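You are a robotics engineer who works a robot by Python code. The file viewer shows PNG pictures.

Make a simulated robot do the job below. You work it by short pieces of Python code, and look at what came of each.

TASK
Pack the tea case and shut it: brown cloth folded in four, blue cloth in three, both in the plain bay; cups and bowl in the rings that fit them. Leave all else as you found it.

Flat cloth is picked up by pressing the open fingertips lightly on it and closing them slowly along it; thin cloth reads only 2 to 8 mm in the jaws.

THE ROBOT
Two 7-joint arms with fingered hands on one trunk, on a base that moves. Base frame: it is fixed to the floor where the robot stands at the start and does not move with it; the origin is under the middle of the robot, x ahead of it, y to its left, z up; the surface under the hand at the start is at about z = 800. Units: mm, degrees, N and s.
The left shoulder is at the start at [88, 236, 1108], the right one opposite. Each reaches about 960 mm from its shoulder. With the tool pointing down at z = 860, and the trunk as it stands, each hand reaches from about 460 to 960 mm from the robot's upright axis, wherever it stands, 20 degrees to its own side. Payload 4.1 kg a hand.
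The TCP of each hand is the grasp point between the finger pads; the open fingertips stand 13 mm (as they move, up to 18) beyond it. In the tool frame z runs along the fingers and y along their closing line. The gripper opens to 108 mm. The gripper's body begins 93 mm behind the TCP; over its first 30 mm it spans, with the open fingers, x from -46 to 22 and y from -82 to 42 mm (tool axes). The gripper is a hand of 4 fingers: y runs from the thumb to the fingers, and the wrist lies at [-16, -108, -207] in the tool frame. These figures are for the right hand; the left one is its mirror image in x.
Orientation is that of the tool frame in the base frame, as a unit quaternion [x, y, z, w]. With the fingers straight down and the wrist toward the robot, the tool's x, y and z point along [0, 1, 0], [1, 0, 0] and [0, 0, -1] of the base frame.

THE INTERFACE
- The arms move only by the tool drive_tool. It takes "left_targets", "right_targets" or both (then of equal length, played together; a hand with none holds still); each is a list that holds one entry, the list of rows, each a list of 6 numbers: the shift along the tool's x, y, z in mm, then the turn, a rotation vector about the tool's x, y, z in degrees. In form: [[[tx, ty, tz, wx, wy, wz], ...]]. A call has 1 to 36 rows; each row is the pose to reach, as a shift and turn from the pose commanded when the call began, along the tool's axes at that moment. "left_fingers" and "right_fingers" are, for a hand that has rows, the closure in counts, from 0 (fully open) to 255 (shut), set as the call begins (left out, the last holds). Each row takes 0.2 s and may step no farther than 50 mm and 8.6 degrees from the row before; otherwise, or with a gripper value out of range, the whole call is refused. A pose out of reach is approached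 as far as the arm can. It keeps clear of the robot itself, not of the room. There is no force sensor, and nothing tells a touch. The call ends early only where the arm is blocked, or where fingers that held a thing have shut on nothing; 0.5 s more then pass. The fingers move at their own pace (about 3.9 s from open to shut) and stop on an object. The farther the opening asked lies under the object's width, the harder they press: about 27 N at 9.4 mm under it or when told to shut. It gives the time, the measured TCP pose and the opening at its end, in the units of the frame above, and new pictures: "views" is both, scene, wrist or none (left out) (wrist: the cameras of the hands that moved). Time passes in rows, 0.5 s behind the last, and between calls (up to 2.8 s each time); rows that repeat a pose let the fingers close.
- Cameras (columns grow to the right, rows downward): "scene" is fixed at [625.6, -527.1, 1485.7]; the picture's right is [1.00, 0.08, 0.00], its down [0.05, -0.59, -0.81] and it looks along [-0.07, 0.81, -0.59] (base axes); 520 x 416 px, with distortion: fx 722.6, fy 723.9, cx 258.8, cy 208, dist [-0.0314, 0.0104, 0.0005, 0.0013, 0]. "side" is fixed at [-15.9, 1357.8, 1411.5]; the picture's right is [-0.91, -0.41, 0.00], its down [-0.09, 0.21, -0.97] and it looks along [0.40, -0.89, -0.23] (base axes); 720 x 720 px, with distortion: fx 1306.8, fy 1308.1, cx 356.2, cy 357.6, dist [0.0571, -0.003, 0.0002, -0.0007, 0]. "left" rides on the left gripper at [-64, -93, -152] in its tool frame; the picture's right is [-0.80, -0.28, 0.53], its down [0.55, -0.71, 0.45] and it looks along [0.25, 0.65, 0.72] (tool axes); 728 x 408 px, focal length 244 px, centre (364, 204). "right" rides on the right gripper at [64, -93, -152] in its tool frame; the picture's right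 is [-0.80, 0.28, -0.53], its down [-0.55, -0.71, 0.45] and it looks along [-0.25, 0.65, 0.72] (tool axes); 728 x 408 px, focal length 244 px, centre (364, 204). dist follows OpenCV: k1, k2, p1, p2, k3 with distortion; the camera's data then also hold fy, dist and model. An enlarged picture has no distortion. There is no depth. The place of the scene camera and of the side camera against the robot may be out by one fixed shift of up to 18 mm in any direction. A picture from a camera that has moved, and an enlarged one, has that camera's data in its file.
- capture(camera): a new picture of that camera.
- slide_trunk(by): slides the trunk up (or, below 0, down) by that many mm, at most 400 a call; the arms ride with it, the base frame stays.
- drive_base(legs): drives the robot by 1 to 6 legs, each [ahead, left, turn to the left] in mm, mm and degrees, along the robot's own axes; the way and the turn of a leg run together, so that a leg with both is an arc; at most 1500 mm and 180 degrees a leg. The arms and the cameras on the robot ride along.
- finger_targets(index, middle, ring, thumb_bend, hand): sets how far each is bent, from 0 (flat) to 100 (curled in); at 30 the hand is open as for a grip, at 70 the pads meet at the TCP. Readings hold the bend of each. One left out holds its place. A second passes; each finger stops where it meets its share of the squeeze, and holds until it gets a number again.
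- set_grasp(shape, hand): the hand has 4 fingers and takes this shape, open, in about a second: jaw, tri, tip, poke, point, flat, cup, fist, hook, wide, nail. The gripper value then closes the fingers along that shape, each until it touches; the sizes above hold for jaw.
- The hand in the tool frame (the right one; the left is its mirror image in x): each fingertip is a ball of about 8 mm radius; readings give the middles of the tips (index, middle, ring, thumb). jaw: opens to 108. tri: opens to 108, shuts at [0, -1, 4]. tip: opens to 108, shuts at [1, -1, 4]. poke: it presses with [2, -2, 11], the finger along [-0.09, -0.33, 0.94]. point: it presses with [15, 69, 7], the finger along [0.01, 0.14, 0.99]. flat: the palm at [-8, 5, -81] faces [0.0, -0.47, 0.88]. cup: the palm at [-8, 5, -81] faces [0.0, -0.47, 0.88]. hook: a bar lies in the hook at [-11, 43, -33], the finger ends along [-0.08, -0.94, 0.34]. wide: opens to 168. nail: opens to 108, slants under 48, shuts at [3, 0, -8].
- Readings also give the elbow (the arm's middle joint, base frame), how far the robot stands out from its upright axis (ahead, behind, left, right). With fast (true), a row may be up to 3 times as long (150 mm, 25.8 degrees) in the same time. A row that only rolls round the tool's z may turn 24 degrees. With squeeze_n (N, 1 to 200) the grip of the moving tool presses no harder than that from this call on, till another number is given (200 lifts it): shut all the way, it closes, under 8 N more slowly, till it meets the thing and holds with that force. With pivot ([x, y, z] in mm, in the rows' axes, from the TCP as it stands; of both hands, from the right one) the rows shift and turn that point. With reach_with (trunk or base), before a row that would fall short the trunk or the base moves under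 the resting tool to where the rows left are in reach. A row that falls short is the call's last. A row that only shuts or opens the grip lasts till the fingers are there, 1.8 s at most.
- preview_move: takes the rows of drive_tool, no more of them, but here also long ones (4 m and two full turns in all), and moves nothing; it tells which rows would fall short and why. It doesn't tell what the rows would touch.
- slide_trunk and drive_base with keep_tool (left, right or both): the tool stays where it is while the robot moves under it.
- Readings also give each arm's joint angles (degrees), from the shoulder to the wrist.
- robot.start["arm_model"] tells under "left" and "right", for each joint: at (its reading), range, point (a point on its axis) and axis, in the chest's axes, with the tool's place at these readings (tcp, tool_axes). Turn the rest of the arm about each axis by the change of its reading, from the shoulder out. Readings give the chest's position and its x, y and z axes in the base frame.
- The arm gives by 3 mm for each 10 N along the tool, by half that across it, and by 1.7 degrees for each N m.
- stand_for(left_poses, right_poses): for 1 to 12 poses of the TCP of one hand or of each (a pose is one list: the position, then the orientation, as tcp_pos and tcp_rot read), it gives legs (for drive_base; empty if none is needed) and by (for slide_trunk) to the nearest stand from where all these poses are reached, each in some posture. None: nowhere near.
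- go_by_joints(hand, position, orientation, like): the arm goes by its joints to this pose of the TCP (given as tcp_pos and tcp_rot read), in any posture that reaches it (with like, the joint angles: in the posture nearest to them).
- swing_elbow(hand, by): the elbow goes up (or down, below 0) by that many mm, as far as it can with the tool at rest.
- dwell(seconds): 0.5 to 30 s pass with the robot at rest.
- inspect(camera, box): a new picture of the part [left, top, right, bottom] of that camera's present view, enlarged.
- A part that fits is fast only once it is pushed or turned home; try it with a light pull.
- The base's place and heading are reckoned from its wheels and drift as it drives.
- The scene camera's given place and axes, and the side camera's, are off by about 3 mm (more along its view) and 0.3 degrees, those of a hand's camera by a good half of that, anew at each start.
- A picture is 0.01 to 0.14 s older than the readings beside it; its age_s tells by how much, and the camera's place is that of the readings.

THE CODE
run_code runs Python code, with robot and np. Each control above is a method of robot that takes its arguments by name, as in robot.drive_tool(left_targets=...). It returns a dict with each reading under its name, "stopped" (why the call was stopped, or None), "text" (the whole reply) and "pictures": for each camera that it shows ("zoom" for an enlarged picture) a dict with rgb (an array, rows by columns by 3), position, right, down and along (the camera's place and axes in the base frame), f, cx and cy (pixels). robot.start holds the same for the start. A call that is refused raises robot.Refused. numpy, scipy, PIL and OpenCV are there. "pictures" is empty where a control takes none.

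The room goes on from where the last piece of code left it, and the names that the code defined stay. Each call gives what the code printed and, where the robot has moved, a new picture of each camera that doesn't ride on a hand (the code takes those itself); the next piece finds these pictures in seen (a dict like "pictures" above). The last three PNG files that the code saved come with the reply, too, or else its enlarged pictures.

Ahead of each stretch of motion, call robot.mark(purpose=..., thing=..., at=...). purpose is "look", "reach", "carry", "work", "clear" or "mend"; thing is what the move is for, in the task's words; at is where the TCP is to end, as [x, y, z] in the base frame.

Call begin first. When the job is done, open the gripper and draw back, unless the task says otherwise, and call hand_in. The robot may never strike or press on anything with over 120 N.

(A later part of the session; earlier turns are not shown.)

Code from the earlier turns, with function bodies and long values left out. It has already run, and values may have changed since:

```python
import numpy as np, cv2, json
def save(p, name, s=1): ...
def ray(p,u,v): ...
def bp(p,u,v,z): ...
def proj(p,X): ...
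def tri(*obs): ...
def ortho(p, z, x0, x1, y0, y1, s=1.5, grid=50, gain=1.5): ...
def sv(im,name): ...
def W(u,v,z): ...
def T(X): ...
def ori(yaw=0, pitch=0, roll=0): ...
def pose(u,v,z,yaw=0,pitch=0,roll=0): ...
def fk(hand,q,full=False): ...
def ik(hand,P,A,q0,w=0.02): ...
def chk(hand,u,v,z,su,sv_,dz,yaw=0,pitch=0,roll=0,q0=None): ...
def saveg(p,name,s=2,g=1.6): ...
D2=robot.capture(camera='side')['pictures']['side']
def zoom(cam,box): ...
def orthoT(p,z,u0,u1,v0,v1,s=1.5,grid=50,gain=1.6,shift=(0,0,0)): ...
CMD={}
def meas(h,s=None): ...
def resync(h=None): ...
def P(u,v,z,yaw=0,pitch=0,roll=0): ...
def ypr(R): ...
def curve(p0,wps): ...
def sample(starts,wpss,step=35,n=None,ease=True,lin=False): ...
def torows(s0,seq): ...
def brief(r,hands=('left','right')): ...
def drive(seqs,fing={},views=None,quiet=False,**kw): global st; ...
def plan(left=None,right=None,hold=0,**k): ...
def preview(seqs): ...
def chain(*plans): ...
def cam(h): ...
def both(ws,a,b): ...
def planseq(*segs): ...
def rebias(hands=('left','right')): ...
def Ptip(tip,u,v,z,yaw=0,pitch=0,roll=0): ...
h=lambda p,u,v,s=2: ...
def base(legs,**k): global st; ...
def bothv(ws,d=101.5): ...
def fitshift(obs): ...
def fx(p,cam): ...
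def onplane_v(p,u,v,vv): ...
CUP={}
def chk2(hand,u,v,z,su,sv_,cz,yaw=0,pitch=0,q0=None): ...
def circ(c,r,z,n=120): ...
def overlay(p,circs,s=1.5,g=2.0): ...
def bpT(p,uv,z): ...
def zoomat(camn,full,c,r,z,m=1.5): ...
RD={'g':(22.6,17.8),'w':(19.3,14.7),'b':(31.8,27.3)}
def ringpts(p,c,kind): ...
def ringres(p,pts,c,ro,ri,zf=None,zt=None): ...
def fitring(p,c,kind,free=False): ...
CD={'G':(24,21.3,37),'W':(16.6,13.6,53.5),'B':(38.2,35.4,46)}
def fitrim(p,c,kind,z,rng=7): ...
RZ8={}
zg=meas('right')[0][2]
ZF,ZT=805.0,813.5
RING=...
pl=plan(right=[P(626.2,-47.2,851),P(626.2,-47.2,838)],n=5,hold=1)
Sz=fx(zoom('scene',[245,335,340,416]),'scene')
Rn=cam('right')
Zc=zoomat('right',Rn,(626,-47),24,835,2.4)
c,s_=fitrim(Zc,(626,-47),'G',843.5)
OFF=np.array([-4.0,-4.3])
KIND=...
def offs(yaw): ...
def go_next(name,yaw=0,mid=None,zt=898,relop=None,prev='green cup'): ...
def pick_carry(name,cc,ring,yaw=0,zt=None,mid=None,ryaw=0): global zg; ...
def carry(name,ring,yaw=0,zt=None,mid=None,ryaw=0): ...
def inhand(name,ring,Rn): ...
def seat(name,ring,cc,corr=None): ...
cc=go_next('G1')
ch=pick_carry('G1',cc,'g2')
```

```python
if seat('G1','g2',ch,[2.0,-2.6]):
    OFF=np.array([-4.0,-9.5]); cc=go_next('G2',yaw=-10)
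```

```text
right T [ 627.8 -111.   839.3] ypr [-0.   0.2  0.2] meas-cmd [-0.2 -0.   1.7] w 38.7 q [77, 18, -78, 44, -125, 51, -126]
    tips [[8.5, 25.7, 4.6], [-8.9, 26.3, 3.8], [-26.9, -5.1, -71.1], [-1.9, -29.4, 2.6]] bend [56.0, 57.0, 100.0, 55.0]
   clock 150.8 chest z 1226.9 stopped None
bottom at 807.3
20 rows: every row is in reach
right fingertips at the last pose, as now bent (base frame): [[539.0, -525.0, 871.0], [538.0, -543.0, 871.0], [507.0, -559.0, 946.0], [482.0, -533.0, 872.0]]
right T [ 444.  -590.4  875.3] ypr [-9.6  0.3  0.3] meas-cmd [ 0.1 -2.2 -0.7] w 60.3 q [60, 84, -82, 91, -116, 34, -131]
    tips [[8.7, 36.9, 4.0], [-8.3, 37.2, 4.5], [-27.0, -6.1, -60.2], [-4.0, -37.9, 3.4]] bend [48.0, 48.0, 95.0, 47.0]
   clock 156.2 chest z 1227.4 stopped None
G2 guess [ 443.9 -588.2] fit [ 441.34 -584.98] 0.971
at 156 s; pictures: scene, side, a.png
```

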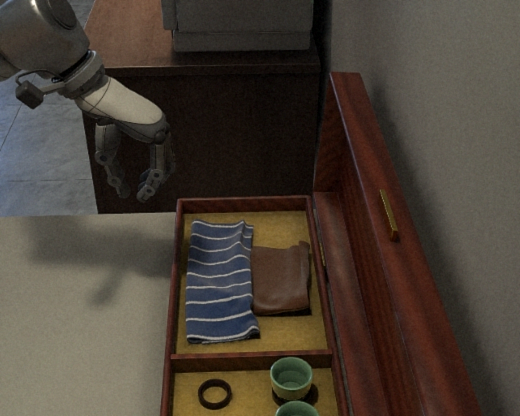

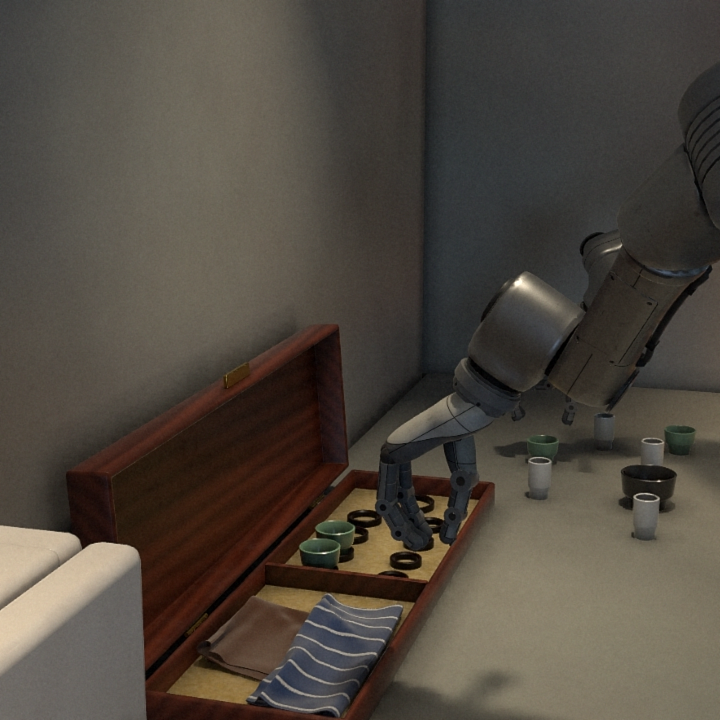

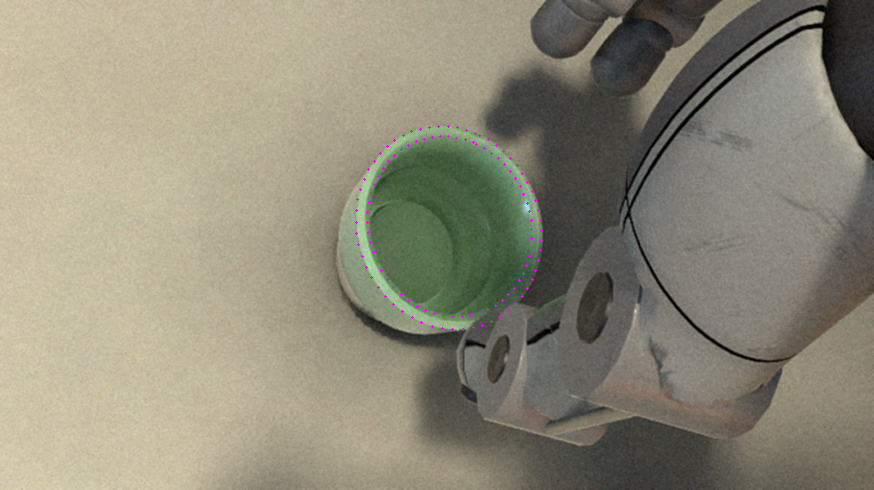

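```python
ch=pick_carry('G2',cc,'g3',yaw=-10)
```

```text
right T [ 441.4 -585.3  832.5] ypr [-10.1   0.2   0.2] meas-cmd [-0.  -0.1  0.2] w 39.3 q [56, 80, -81, 89, -122, 32, -125]
    tips [[9.1, 26.3, 4.0], [-9.7, 26.0, 4.1], [-27.1, -5.7, -69.2], [-2.3, -30.1, 3.5]] bend [56.0, 57.0, 100.0, 55.0]
   clock 159.4 chest z 1227.3 stopped None
19 rows: every row is in reach
right fingertips at the last pose, as now bent (base frame): [[667.0, -85.0, 856.0], [669.0, -104.0, 856.0], [639.0, -125.0, 929.0], [613.0, -103.0, 857.0]]
right T [ 626.2 -175.5  859.7] ypr [0.2 0.  0.2] meas-cmd [ 0.2 -0.9  0.2] w 38.5 q [76, 28, -78, 54, -123, 51, -127]
    tips [[9.1, 26.3, 4.0], [-9.3, 26.7, 4.4], [-27.5, -4.8, -70.6], [-2.3, -30.1, 3.5]] bend [56.0, 56.0, 100.0, 55.0]
   clock 164.5 chest z 1228.0 stopped None
in hand [ 625.08 -174.5 ] 1.047 rel tcp [-1.1  1. ] to ring [1.  0.3]
at 164 s; pictures: scene, side, a.png, b.png
```

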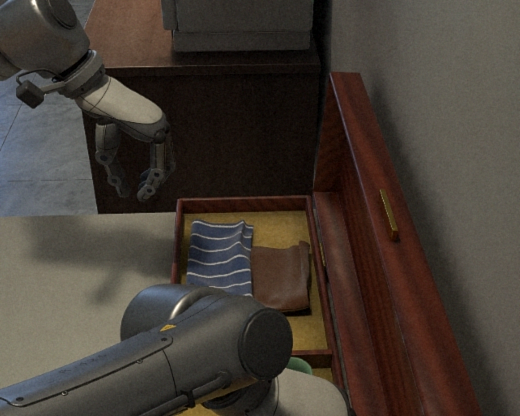

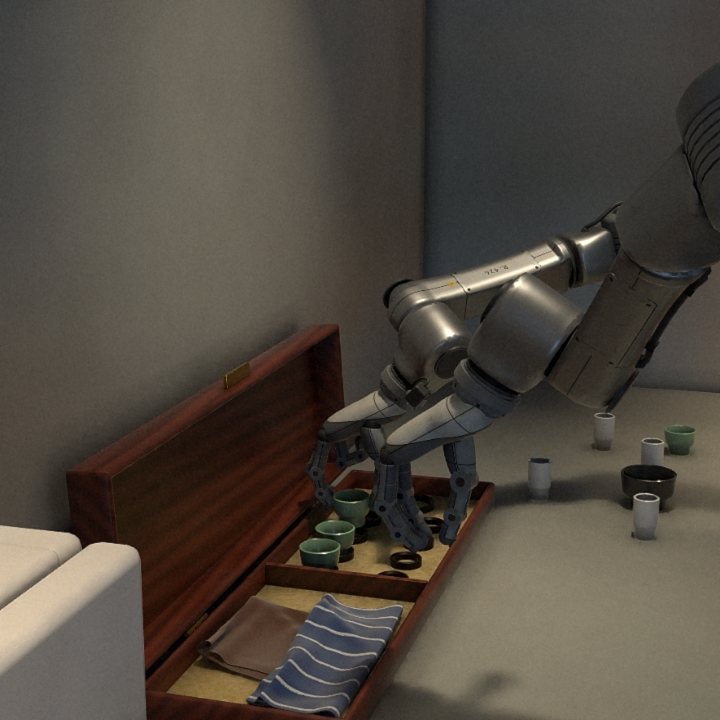

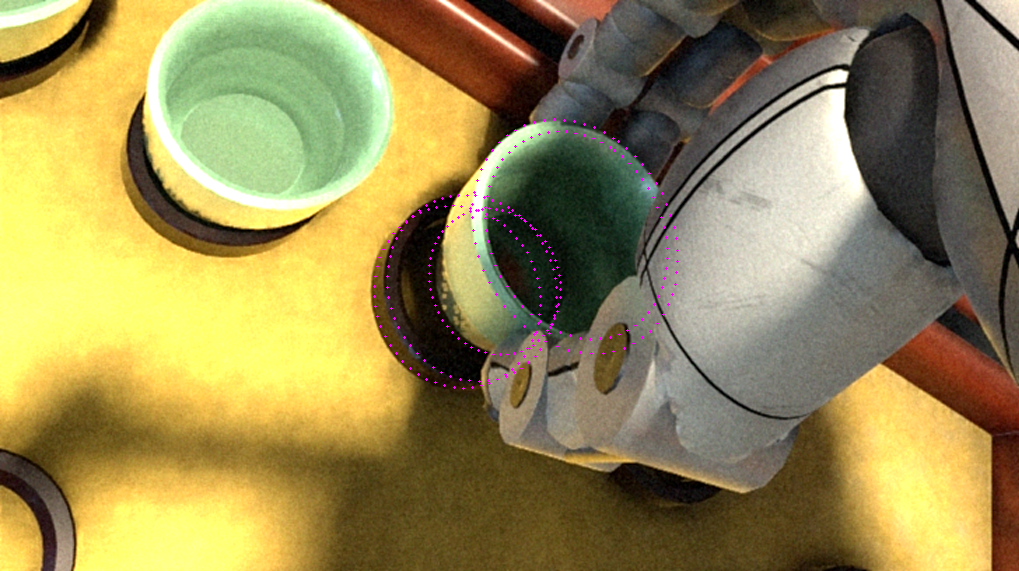

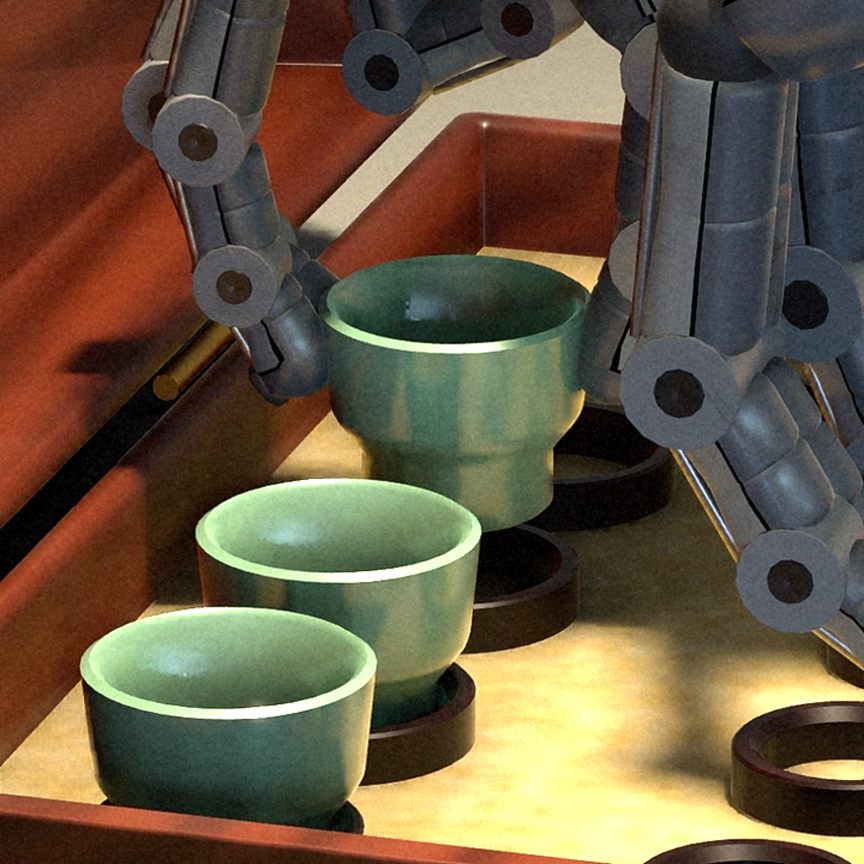

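```python
if seat('G2','g3',ch):
    OFF=np.array([-8.0,-6.0]); cc=go_next('G4',yaw=-20,zt=902)
```

```text
right T [ 626.9 -174.6  839.8] ypr [0.2 0.1 0.2] meas-cmd [-0.3  0.6  1.7] w 38.7 q [75, 26, -78, 51, -124, 49, -127]
    tips [[9.9, 26.5, 3.7], [-9.3, 26.7, 4.4], [-27.5, -4.8, -70.6], [-2.3, -30.1, 3.5]] bend [56.0, 56.0, 100.0, 55.0]
   clock 166.0 chest z 1228.0 stopped None
bottom at 807.3
24 rows: every row is in reach
right fingertips at the last pose, as now bent (base frame): [[354.0, -659.0, 871.0], [350.0, -678.0, 871.0], [316.0, -688.0, 946.0], [297.0, -658.0, 872.0]]
right T [ 243.6 -697.8  874.5] ypr [-19.7   0.2   0.3] meas-cmd [-0.3  0.8 -1.5] w 61.4 q [49, 109, -88, 110, -134, 22, -107]
    tips [[9.7, 38.4, 3.9], [-8.5, 37.3, 3.4], [-26.4, -8.0, -59.7], [-3.9, -38.8, 2.3]] bend [47.0, 47.0, 95.0, 47.0]
   clock 173.1 chest z 1228.0 stopped None
G4 guess [ 243.9 -698.6] fit [ 243.02 -701.27] 0.989
at 173 s; pictures: scene, side, a.png
```

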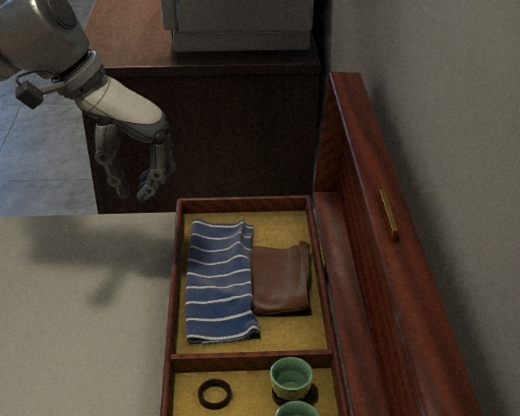

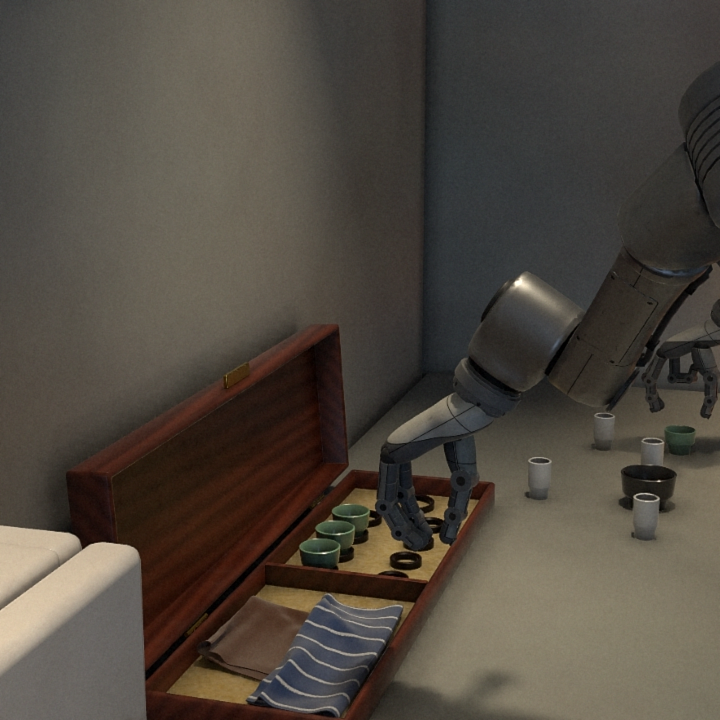

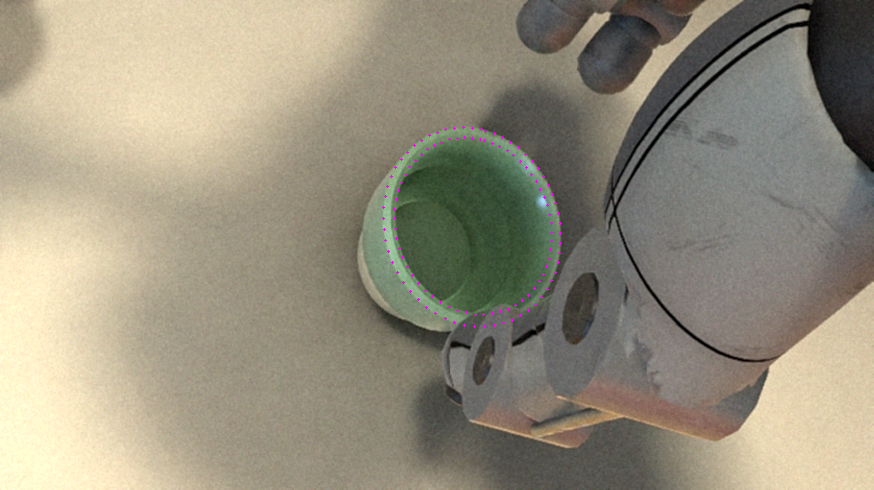

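```python
Rn=cam('right'); EST={}
for nm in ('W1','W2','W3','W4','B'):
    ro,ri,H=CD[nm[0]]; c=CUP[nm][:2]+[-6,-5]; uv=proj(Rn,W(c[0],c[1],800+H))[0]
    if 30<uv[0]<700 and 20<uv[1]<390:
        Z=zoomat('right',Rn,c,ro,800+H,2.4); c2,s_=fitrim(Z,c,nm[0],800+H,9); print(nm,uv.round(),c.round(1),c2,s_); EST[nm]=c2
saveg(Rn,'r.png',1.5)
ch=pick_carry('G4',cc,'g4',yaw=-20,zt=912)
```

```text
W1 [342. 152.] [ 362.2 -688.6] [ 357.99 -688.49] 1.463
W3 [172. 177.] [ 278.1 -568. ] [ 275.96 -569.48] 1.426
right T [ 243.2 -701.7  832.1] ypr [-19.7   0.2   0.3] meas-cmd [ 0.2 -0.2 -0.2] w 37.7 q [45, 104, -88, 109, -146, 22, -96]
    tips [[9.6, 26.3, 5.4], [-8.5, 26.3, 3.8], [-26.8, -6.6, -68.4], [-2.0, -29.9, 3.8]] bend [56.0, 56.0, 100.0, 55.0]
   clock 176.4 chest z 1228.0 stopped None
24 rows: every row is in reach
right fingertips at the last pose, as now bent (base frame): [[674.0, -147.0, 856.0], [677.0, -166.0, 857.0], [647.0, -188.0, 930.0], [620.0, -166.0, 858.0]]
right T [ 626.  -238.5  861.3] ypr [-0.2  0.4 -0.1] meas-cmd [0.1 0.  2.2] w 38.2 q [74, 35, -79, 58, -121, 49, -129]
    tips [[9.6, 26.3, 5.4], [-10.0, 25.5, 3.9], [-26.9, -4.8, -71.4], [-2.0, -29.9, 3.8]] bend [56.0, 56.0, 100.0, 55.0]
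   clock 182.4 chest z 1231.2 stopped None
in hand [ 625.03 -237.66] 1.038 rel tcp [-1.   0.8] to ring [ 1.  -0.4]
at 182 s; pictures: scene, side, r.png, a.png, b.png
```

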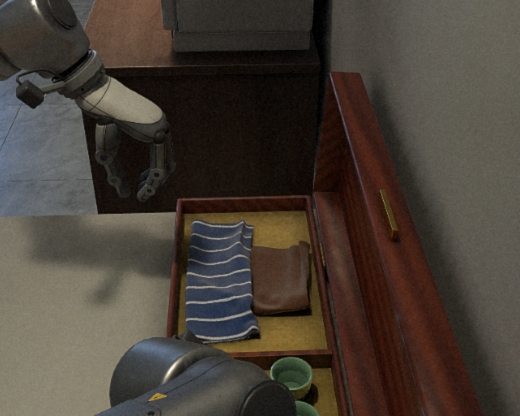

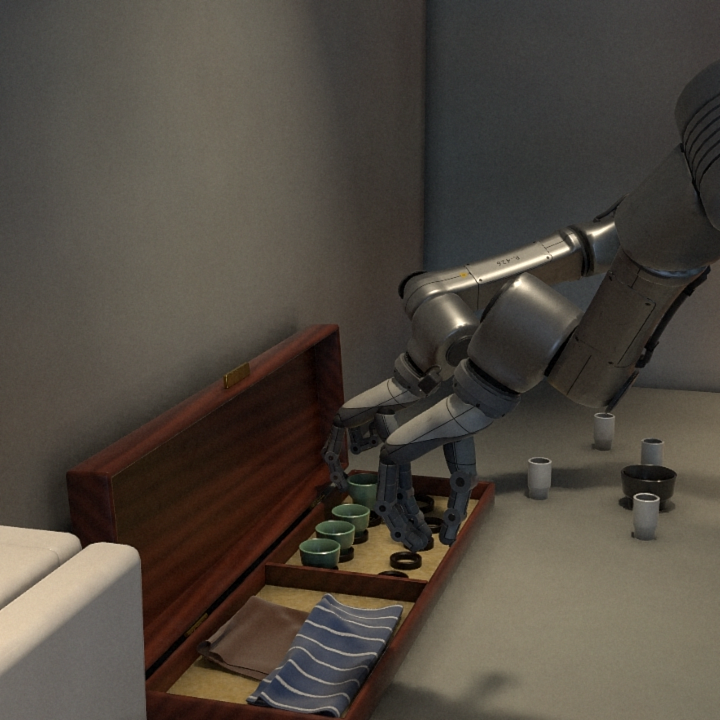

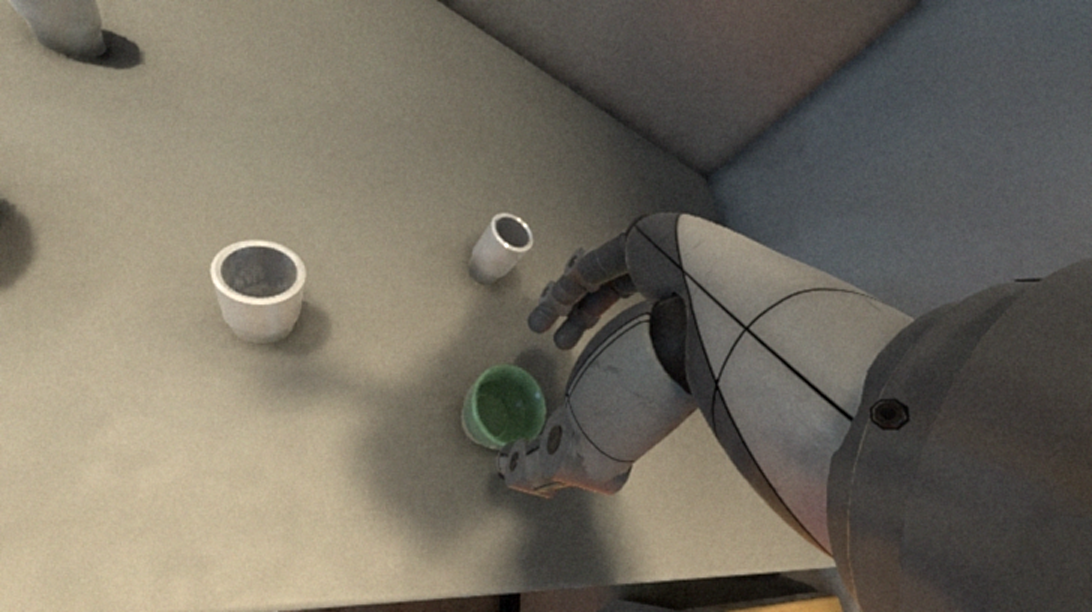

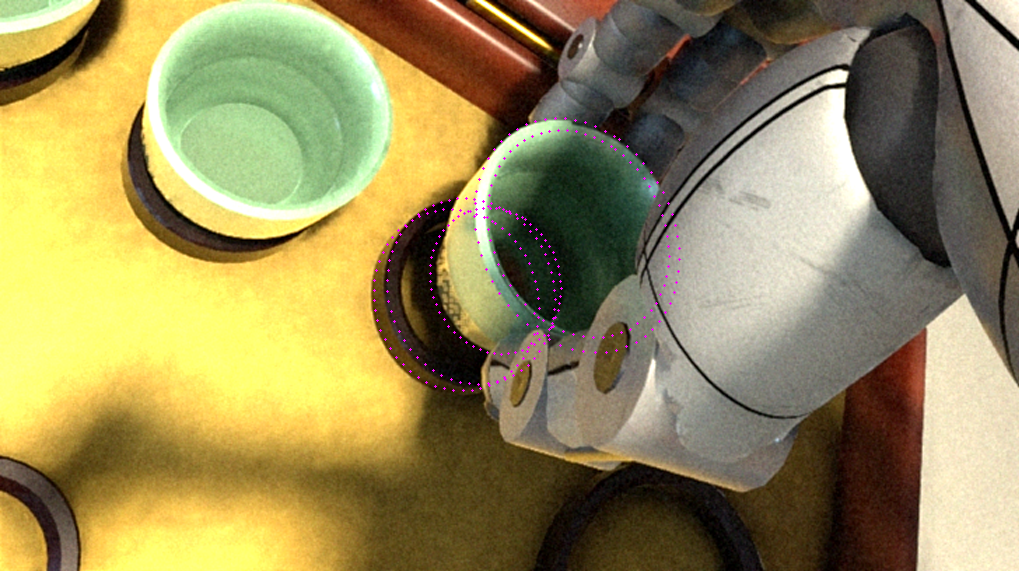

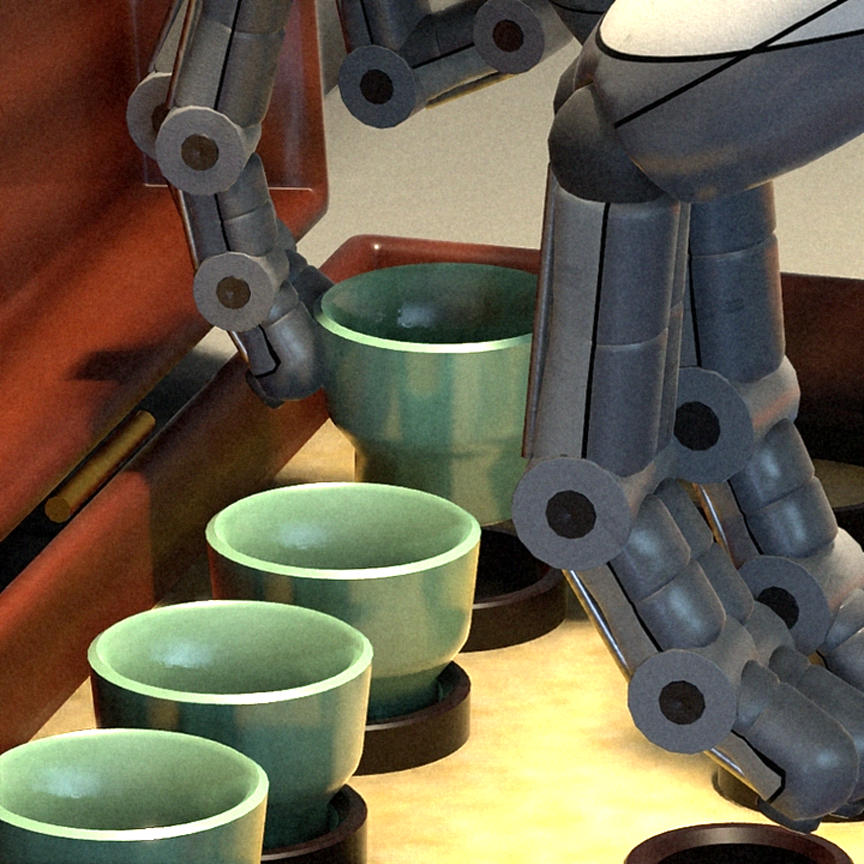

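```python
if seat('G4','g4',ch):
    OFF=np.array([-5.5,-5.0]); cc=go_next('W2',yaw=0,zt=905,relop=114)
```

```text
right T [ 626.6 -238.5  839.5] ypr [-0.1  0.6 -0.1] meas-cmd [-0.4  0.4  1.8] w 38.2 q [73, 34, -80, 56, -122, 46, -129]
    tips [[9.6, 26.3, 5.4], [-8.7, 25.9, 4.5], [-26.9, -4.8, -71.4], [-2.0, -29.9, 3.8]] bend [56.0, 56.0, 100.0, 55.0]
   clock 183.9 chest z 1231.2 stopped None
bottom at 807.4
13 rows: every row is in reach
right fingertips at the last pose, as now bent (base frame): [[494.0, -357.0, 886.0], [496.0, -376.0, 887.0], [468.0, -398.0, 962.0], [440.0, -376.0, 888.0]]
right T [ 421.2 -425.   891.1] ypr [-0.1 -0.2  0. ] meas-cmd [-0.  -0.5 -0.9] w 59.5 q [66, 75, -81, 108, -130, 49, -114]
    tips [[10.2, 37.1, 4.8], [-9.5, 38.0, 4.9], [-26.5, -6.9, -59.9], [-3.9, -38.4, 2.4]] bend [48.0, 48.0, 95.0, 47.0]
   clock 188.5 chest z 1231.2 stopped None
W2 guess [ 421.3 -424.6] fit [ 422.28 -424.58] 1.372
at 189 s; pictures: scene, side, a.png
```

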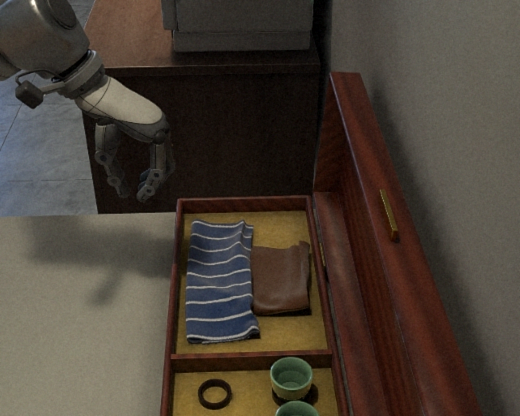

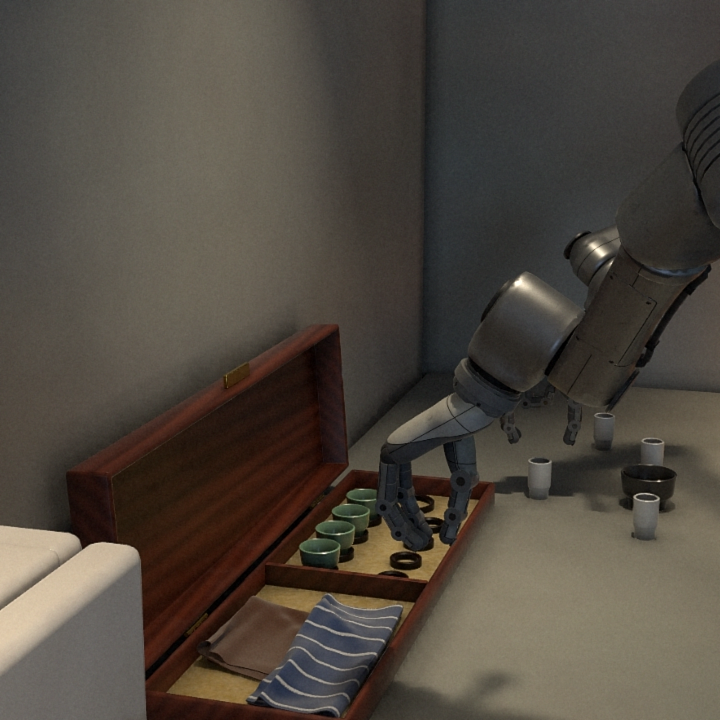

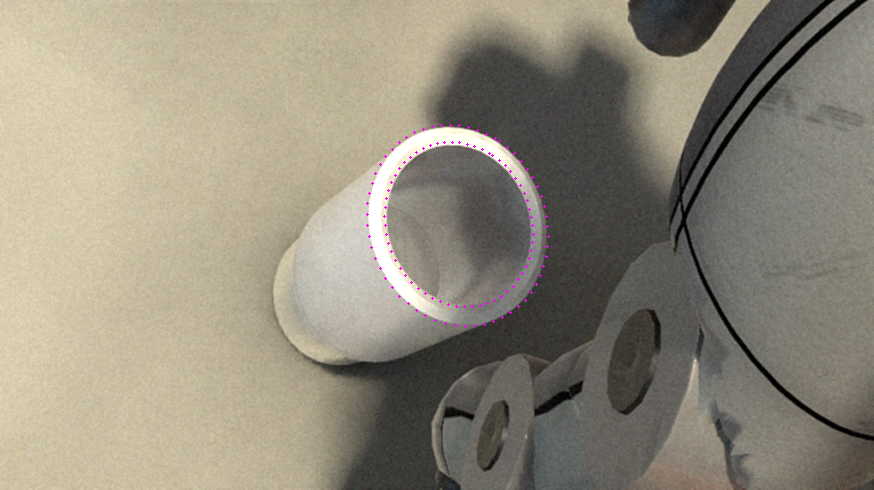

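```python
KIND['W']['zg']=841; KIND['W']['w']=(18,32); CD['W']=(16.4,13.3,53.5)
ch=pick_carry('W2',cc,'w1',zt=912)
if ch is not None:
    Sz=fx(zoom('scene',[165,325,275,416]),'scene'); saveg(Sz,'c.png',1.6,4)
```

```text
right T [ 422.4 -424.4  841.2] ypr [-0.1 -0.2  0. ] meas-cmd [0.  0.3 0.2] w 23.1 q [62, 72, -82, 105, -136, 47, -111]
    tips [[10.0, 17.1, 3.7], [-9.2, 18.3, 4.0], [-27.3, -5.7, -67.3], [-1.7, -22.5, 3.4]] bend [63.0, 63.0, 100.0, 59.0]
   clock 191.9 chest z 1231.2 stopped None
17 rows: every row is in reach
right fingertips at the last pose, as now bent (base frame): [[553.0, 31.0, 865.0], [557.0, 12.0, 865.0], [535.0, -8.0, 937.0], [516.0, 16.0, 865.0]]
right T [536.4 -46.7 868.4] ypr [-0.1 -0.1 -0.1] meas-cmd [-0.3 -0.1  0.2] w 22.6 q [79, 19, -79, 67, -132, 65, -106]
    tips [[10.0, 17.1, 3.7], [-9.2, 18.3, 4.0], [-26.5, -4.0, -71.5], [-1.7, -22.5, 3.4]] bend [63.0, 63.0, 100.0, 60.0]
   clock 196.5 chest z 1229.2 stopped None
in hand [535.46 -45.49] 1.027 rel tcp [-0.9  1.2] to ring [ 1.3 -0.7]
at 197 s; pictures: scene, side, a.png, b.png, c.png
```

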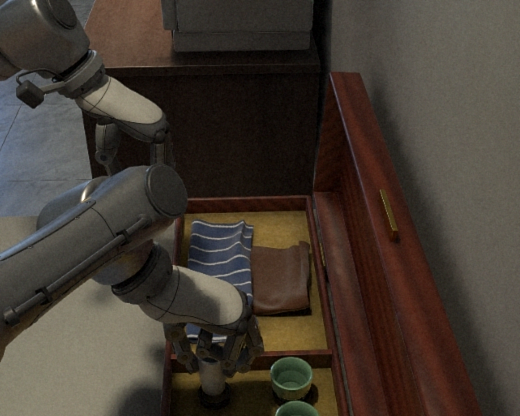

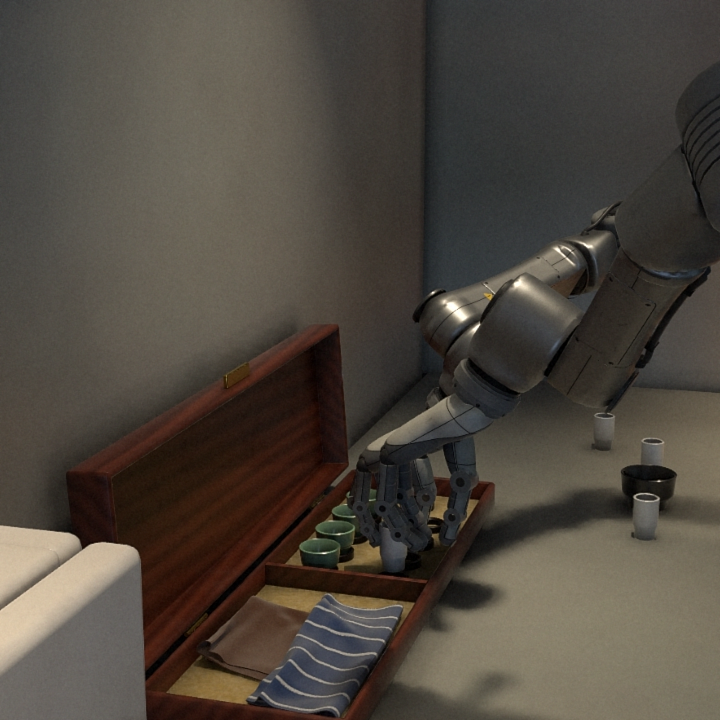

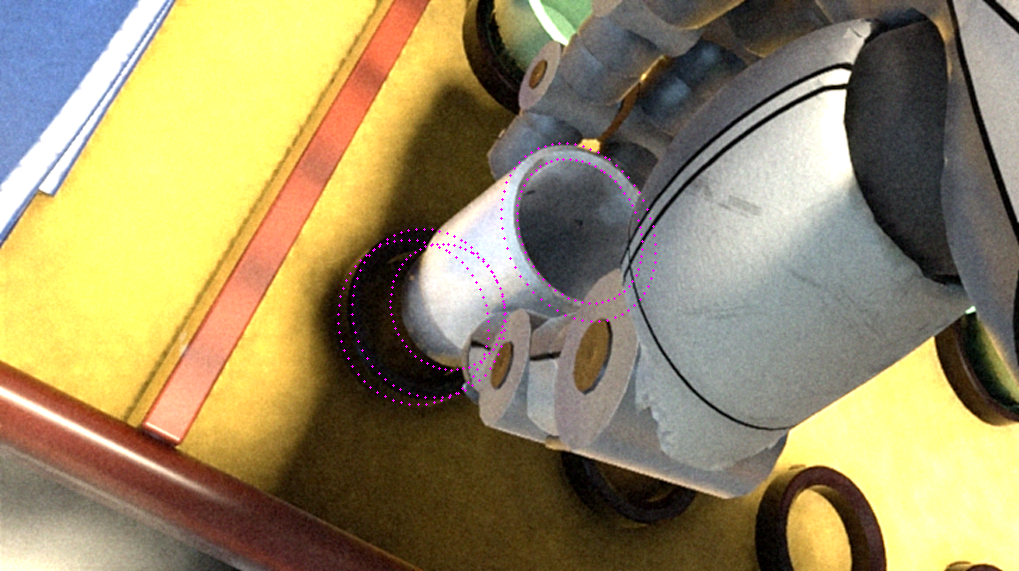

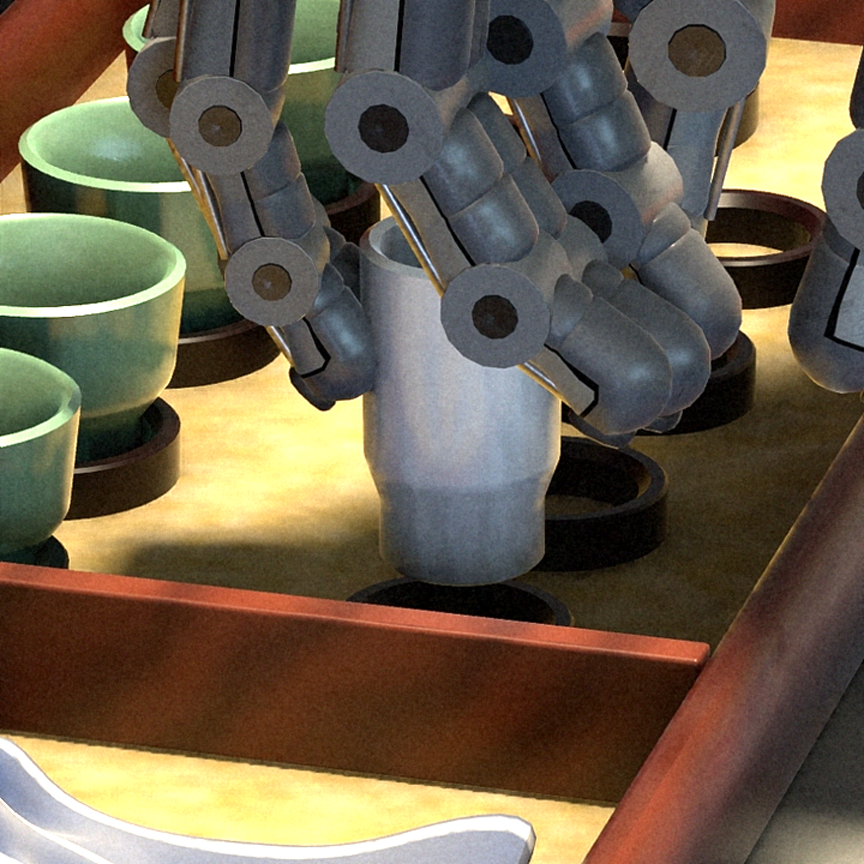

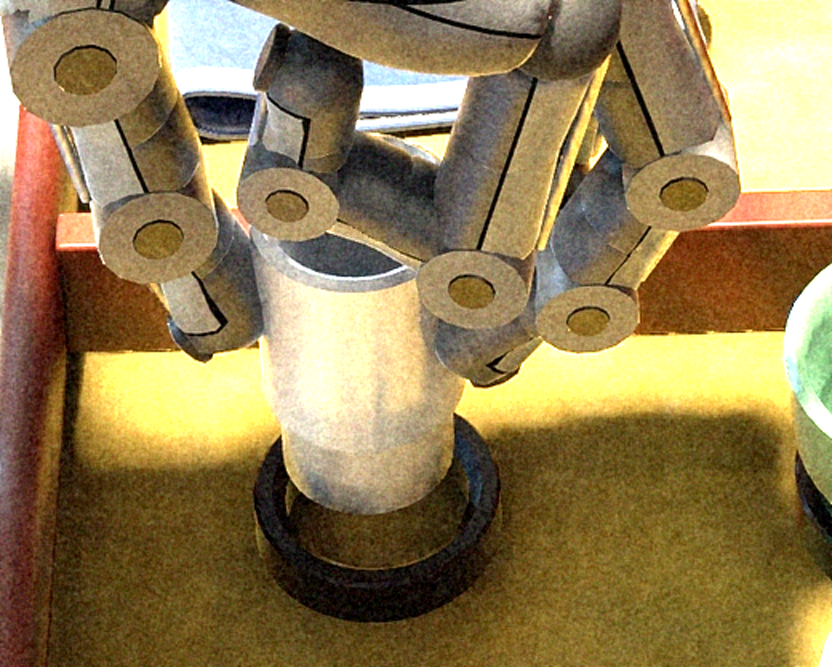

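```python
if seat('W2','w1',ch,[1.1,-0.5]):
    OFF=np.array([-4.5,-4.5]); cc=go_next('W4',yaw=20,zt=900)
```

```text
right T [537.7 -46.8 848.7] ypr [-0.1 -0.  -0.2] meas-cmd [0.2 0.4 1.9] w 22.9 q [78, 18, -80, 65, -133, 63, -106]
    tips [[10.0, 17.1, 3.7], [-10.7, 18.1, 4.1], [-26.5, -4.0, -71.5], [-1.7, -22.5, 3.4]] bend [62.0, 63.0, 100.0, 60.0]
   clock 198.0 chest z 1229.3 stopped None
bottom at 807.5
16 rows: every row is in reach
right fingertips at the last pose, as now bent (base frame): [[313.0, -261.0, 887.0], [323.0, -279.0, 887.0], [310.0, -304.0, 962.0], [283.0, -289.0, 888.0]]
right T [ 266.2 -313.4  891.7] ypr [19.9  0.3  0.2] meas-cmd [-0.3 -0.6 -0.3] w 44.5 q [68, 74, -86, 138, -144, 58, -103]
    tips [[9.5, 29.8, 5.4], [-10.3, 30.1, 4.0], [-27.2, -7.4, -60.3], [-3.2, -30.5, 2.9]] bend [53.0, 53.0, 95.0, 54.0]
   clock 202.7 chest z 1228.3 stopped None
W4 guess [ 266.5 -312.8] fit [ 266.16 -307.67] 1.505
at 203 s; pictures: scene, side, a.png
```

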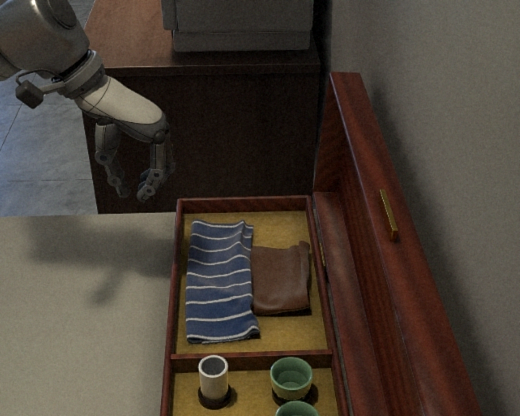

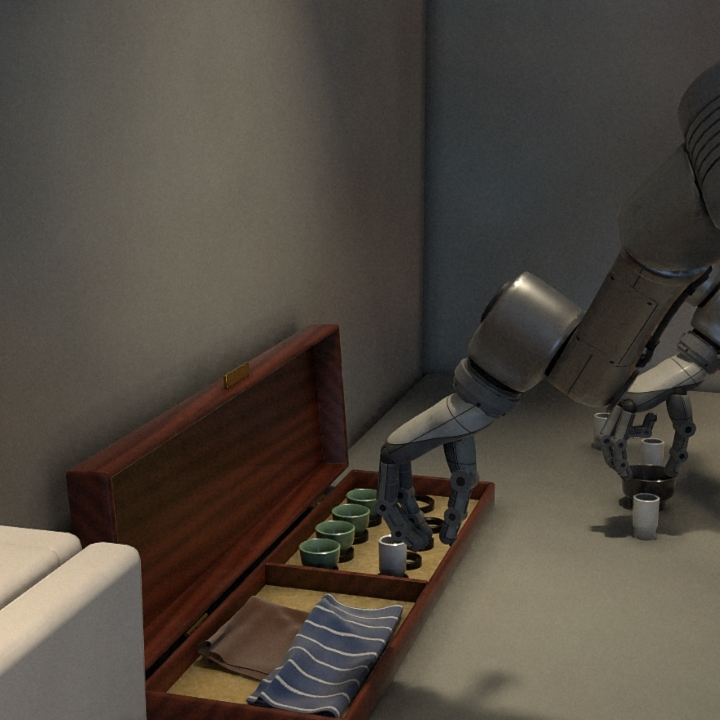

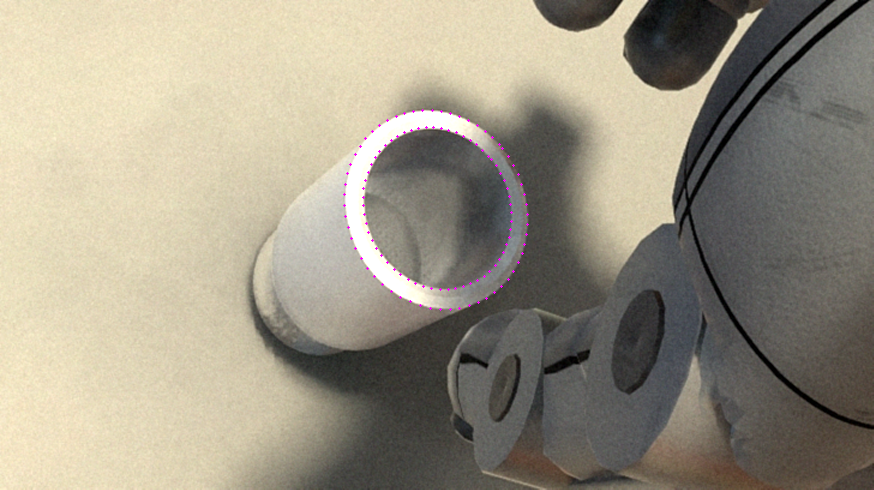

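```python
print(cc, OFF, RING, CUP, KIND)
p=robot.capture(camera='scene')['pictures']['scene']
saveg(p,'s.png',2,1.0)
p=robot.capture(camera='right')['pictures']['right']
saveg(p,'r.png',2,1.0)
```

```text
[ 266.16 -307.67] [-4.5 -4.5] {'g1': (628.2, -46.6), 'g2': (628.1, -110.6), 'g3': (628.0, -174.6), 'g4': (627.9, -238.5), 'w1': (538.7, -46.6), 'w2': (538.4, -110.3), 'w3': (538.2, -174.3), 'w4': (538.0, -238.2)} {'G1': array([ 551.12023507, -523.1092812 ,  837.        ]), 'G2': array([ 447.89492779, -578.70691007,  837.        ]), 'G3': array([ 383.81278661, -296.51351288,  837.        ]), 'G4': array([ 251.91108535, -692.55579145,  837.        ]), 'W1': array([ 368.19913185, -683.61211166,  853.        ]), 'W2': array([ 426.79300723, -419.55118754,  853.        ]), 'W3': array([ 284.08925889, -562.95195857,  853.        ]), 'W4': array([ 270.97234296, -308.26276553,  853.        ]), 'B': array([ 278.28399583, -431.78920817,  846.        ])} {'G': {'op': 112, 'zg': 832.3, 'zh': 876, 'nm': 'green cup', 'w': (36, 44)}, 'W': {'op': 148, 'zg': 841, 'zh': 892, 'nm': 'white cup', 'w': (18, 32)}, 'B': {'op': 40, 'zg': 838, 'zh': 890, 'nm': 'bowl', 'w': (63, 75)}}
at 203 s; pictures: s.png, r.png
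```

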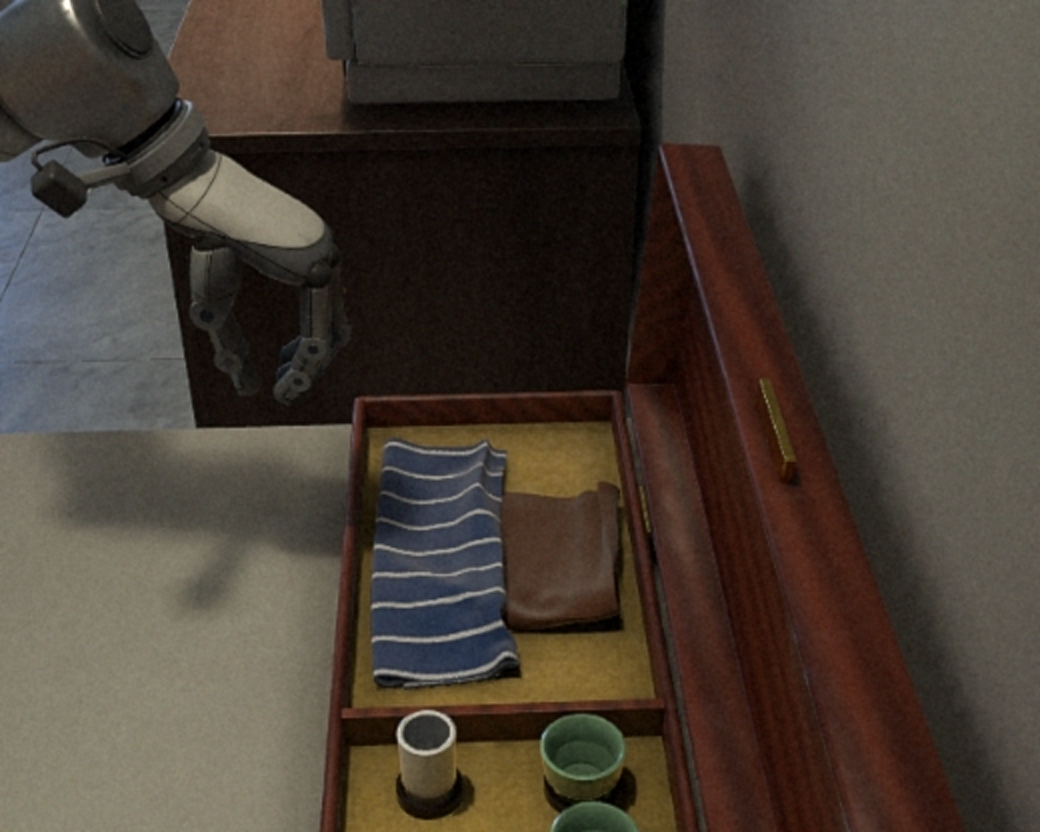

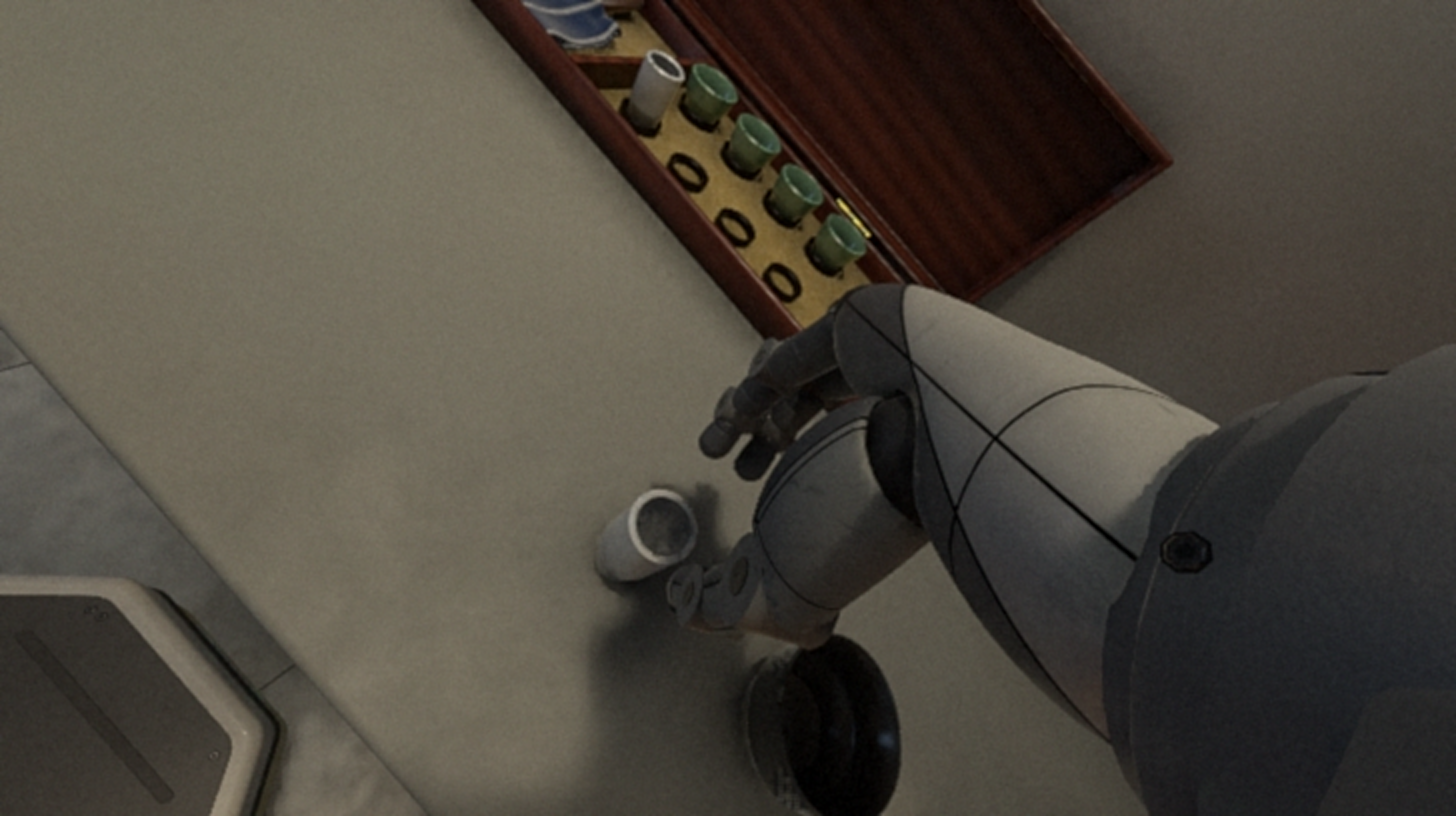

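```python
RING['b']=(582.7,-312.3)
ch=pick_carry('W4',cc,'w2',yaw=20,zt=912)
print(ch)
```

```text
right T [ 266.5 -306.9  840.7] ypr [19.9  0.3  0.2] meas-cmd [ 0.2  1.  -0.3] w 22.9 q [61, 69, -87, 134, -152, 58, -101]
    tips [[10.0, 17.4, 2.9], [-10.7, 18.4, 3.7], [-26.9, -7.9, -65.5], [-0.6, -21.9, 2.8]] bend [63.0, 62.0, 99.0, 60.0]
   clock 206.6 chest z 1228.3 stopped None
15 rows: every row is in reach
right fingertips at the last pose, as now bent (base frame): [[561.0, -32.0, 864.0], [565.0, -52.0, 864.0], [542.0, -72.0, 935.0], [524.0, -48.0, 865.0]]
right T [ 536.2 -109.9  868.2] ypr [-0. -0.  0.] meas-cmd [-0.2  0.4  0.5] w 21.6 q [78, 28, -80, 74, -132, 64, -107]
    tips [[8.4, 17.3, 5.4], [-10.7, 18.4, 3.7], [-27.2, -5.4, -70.9], [-0.6, -21.9, 2.8]] bend [62.0, 62.0, 100.0, 60.0]
   clock 210.8 chest z 1228.2 stopped None
in hand [ 539.09 -108.14] 1.005 rel tcp [2.9 1.7] to ring [-2.6 -1.8]
[ 539.09 -108.14]
at 211 s; pictures: scene, side, a.png, b.png
```

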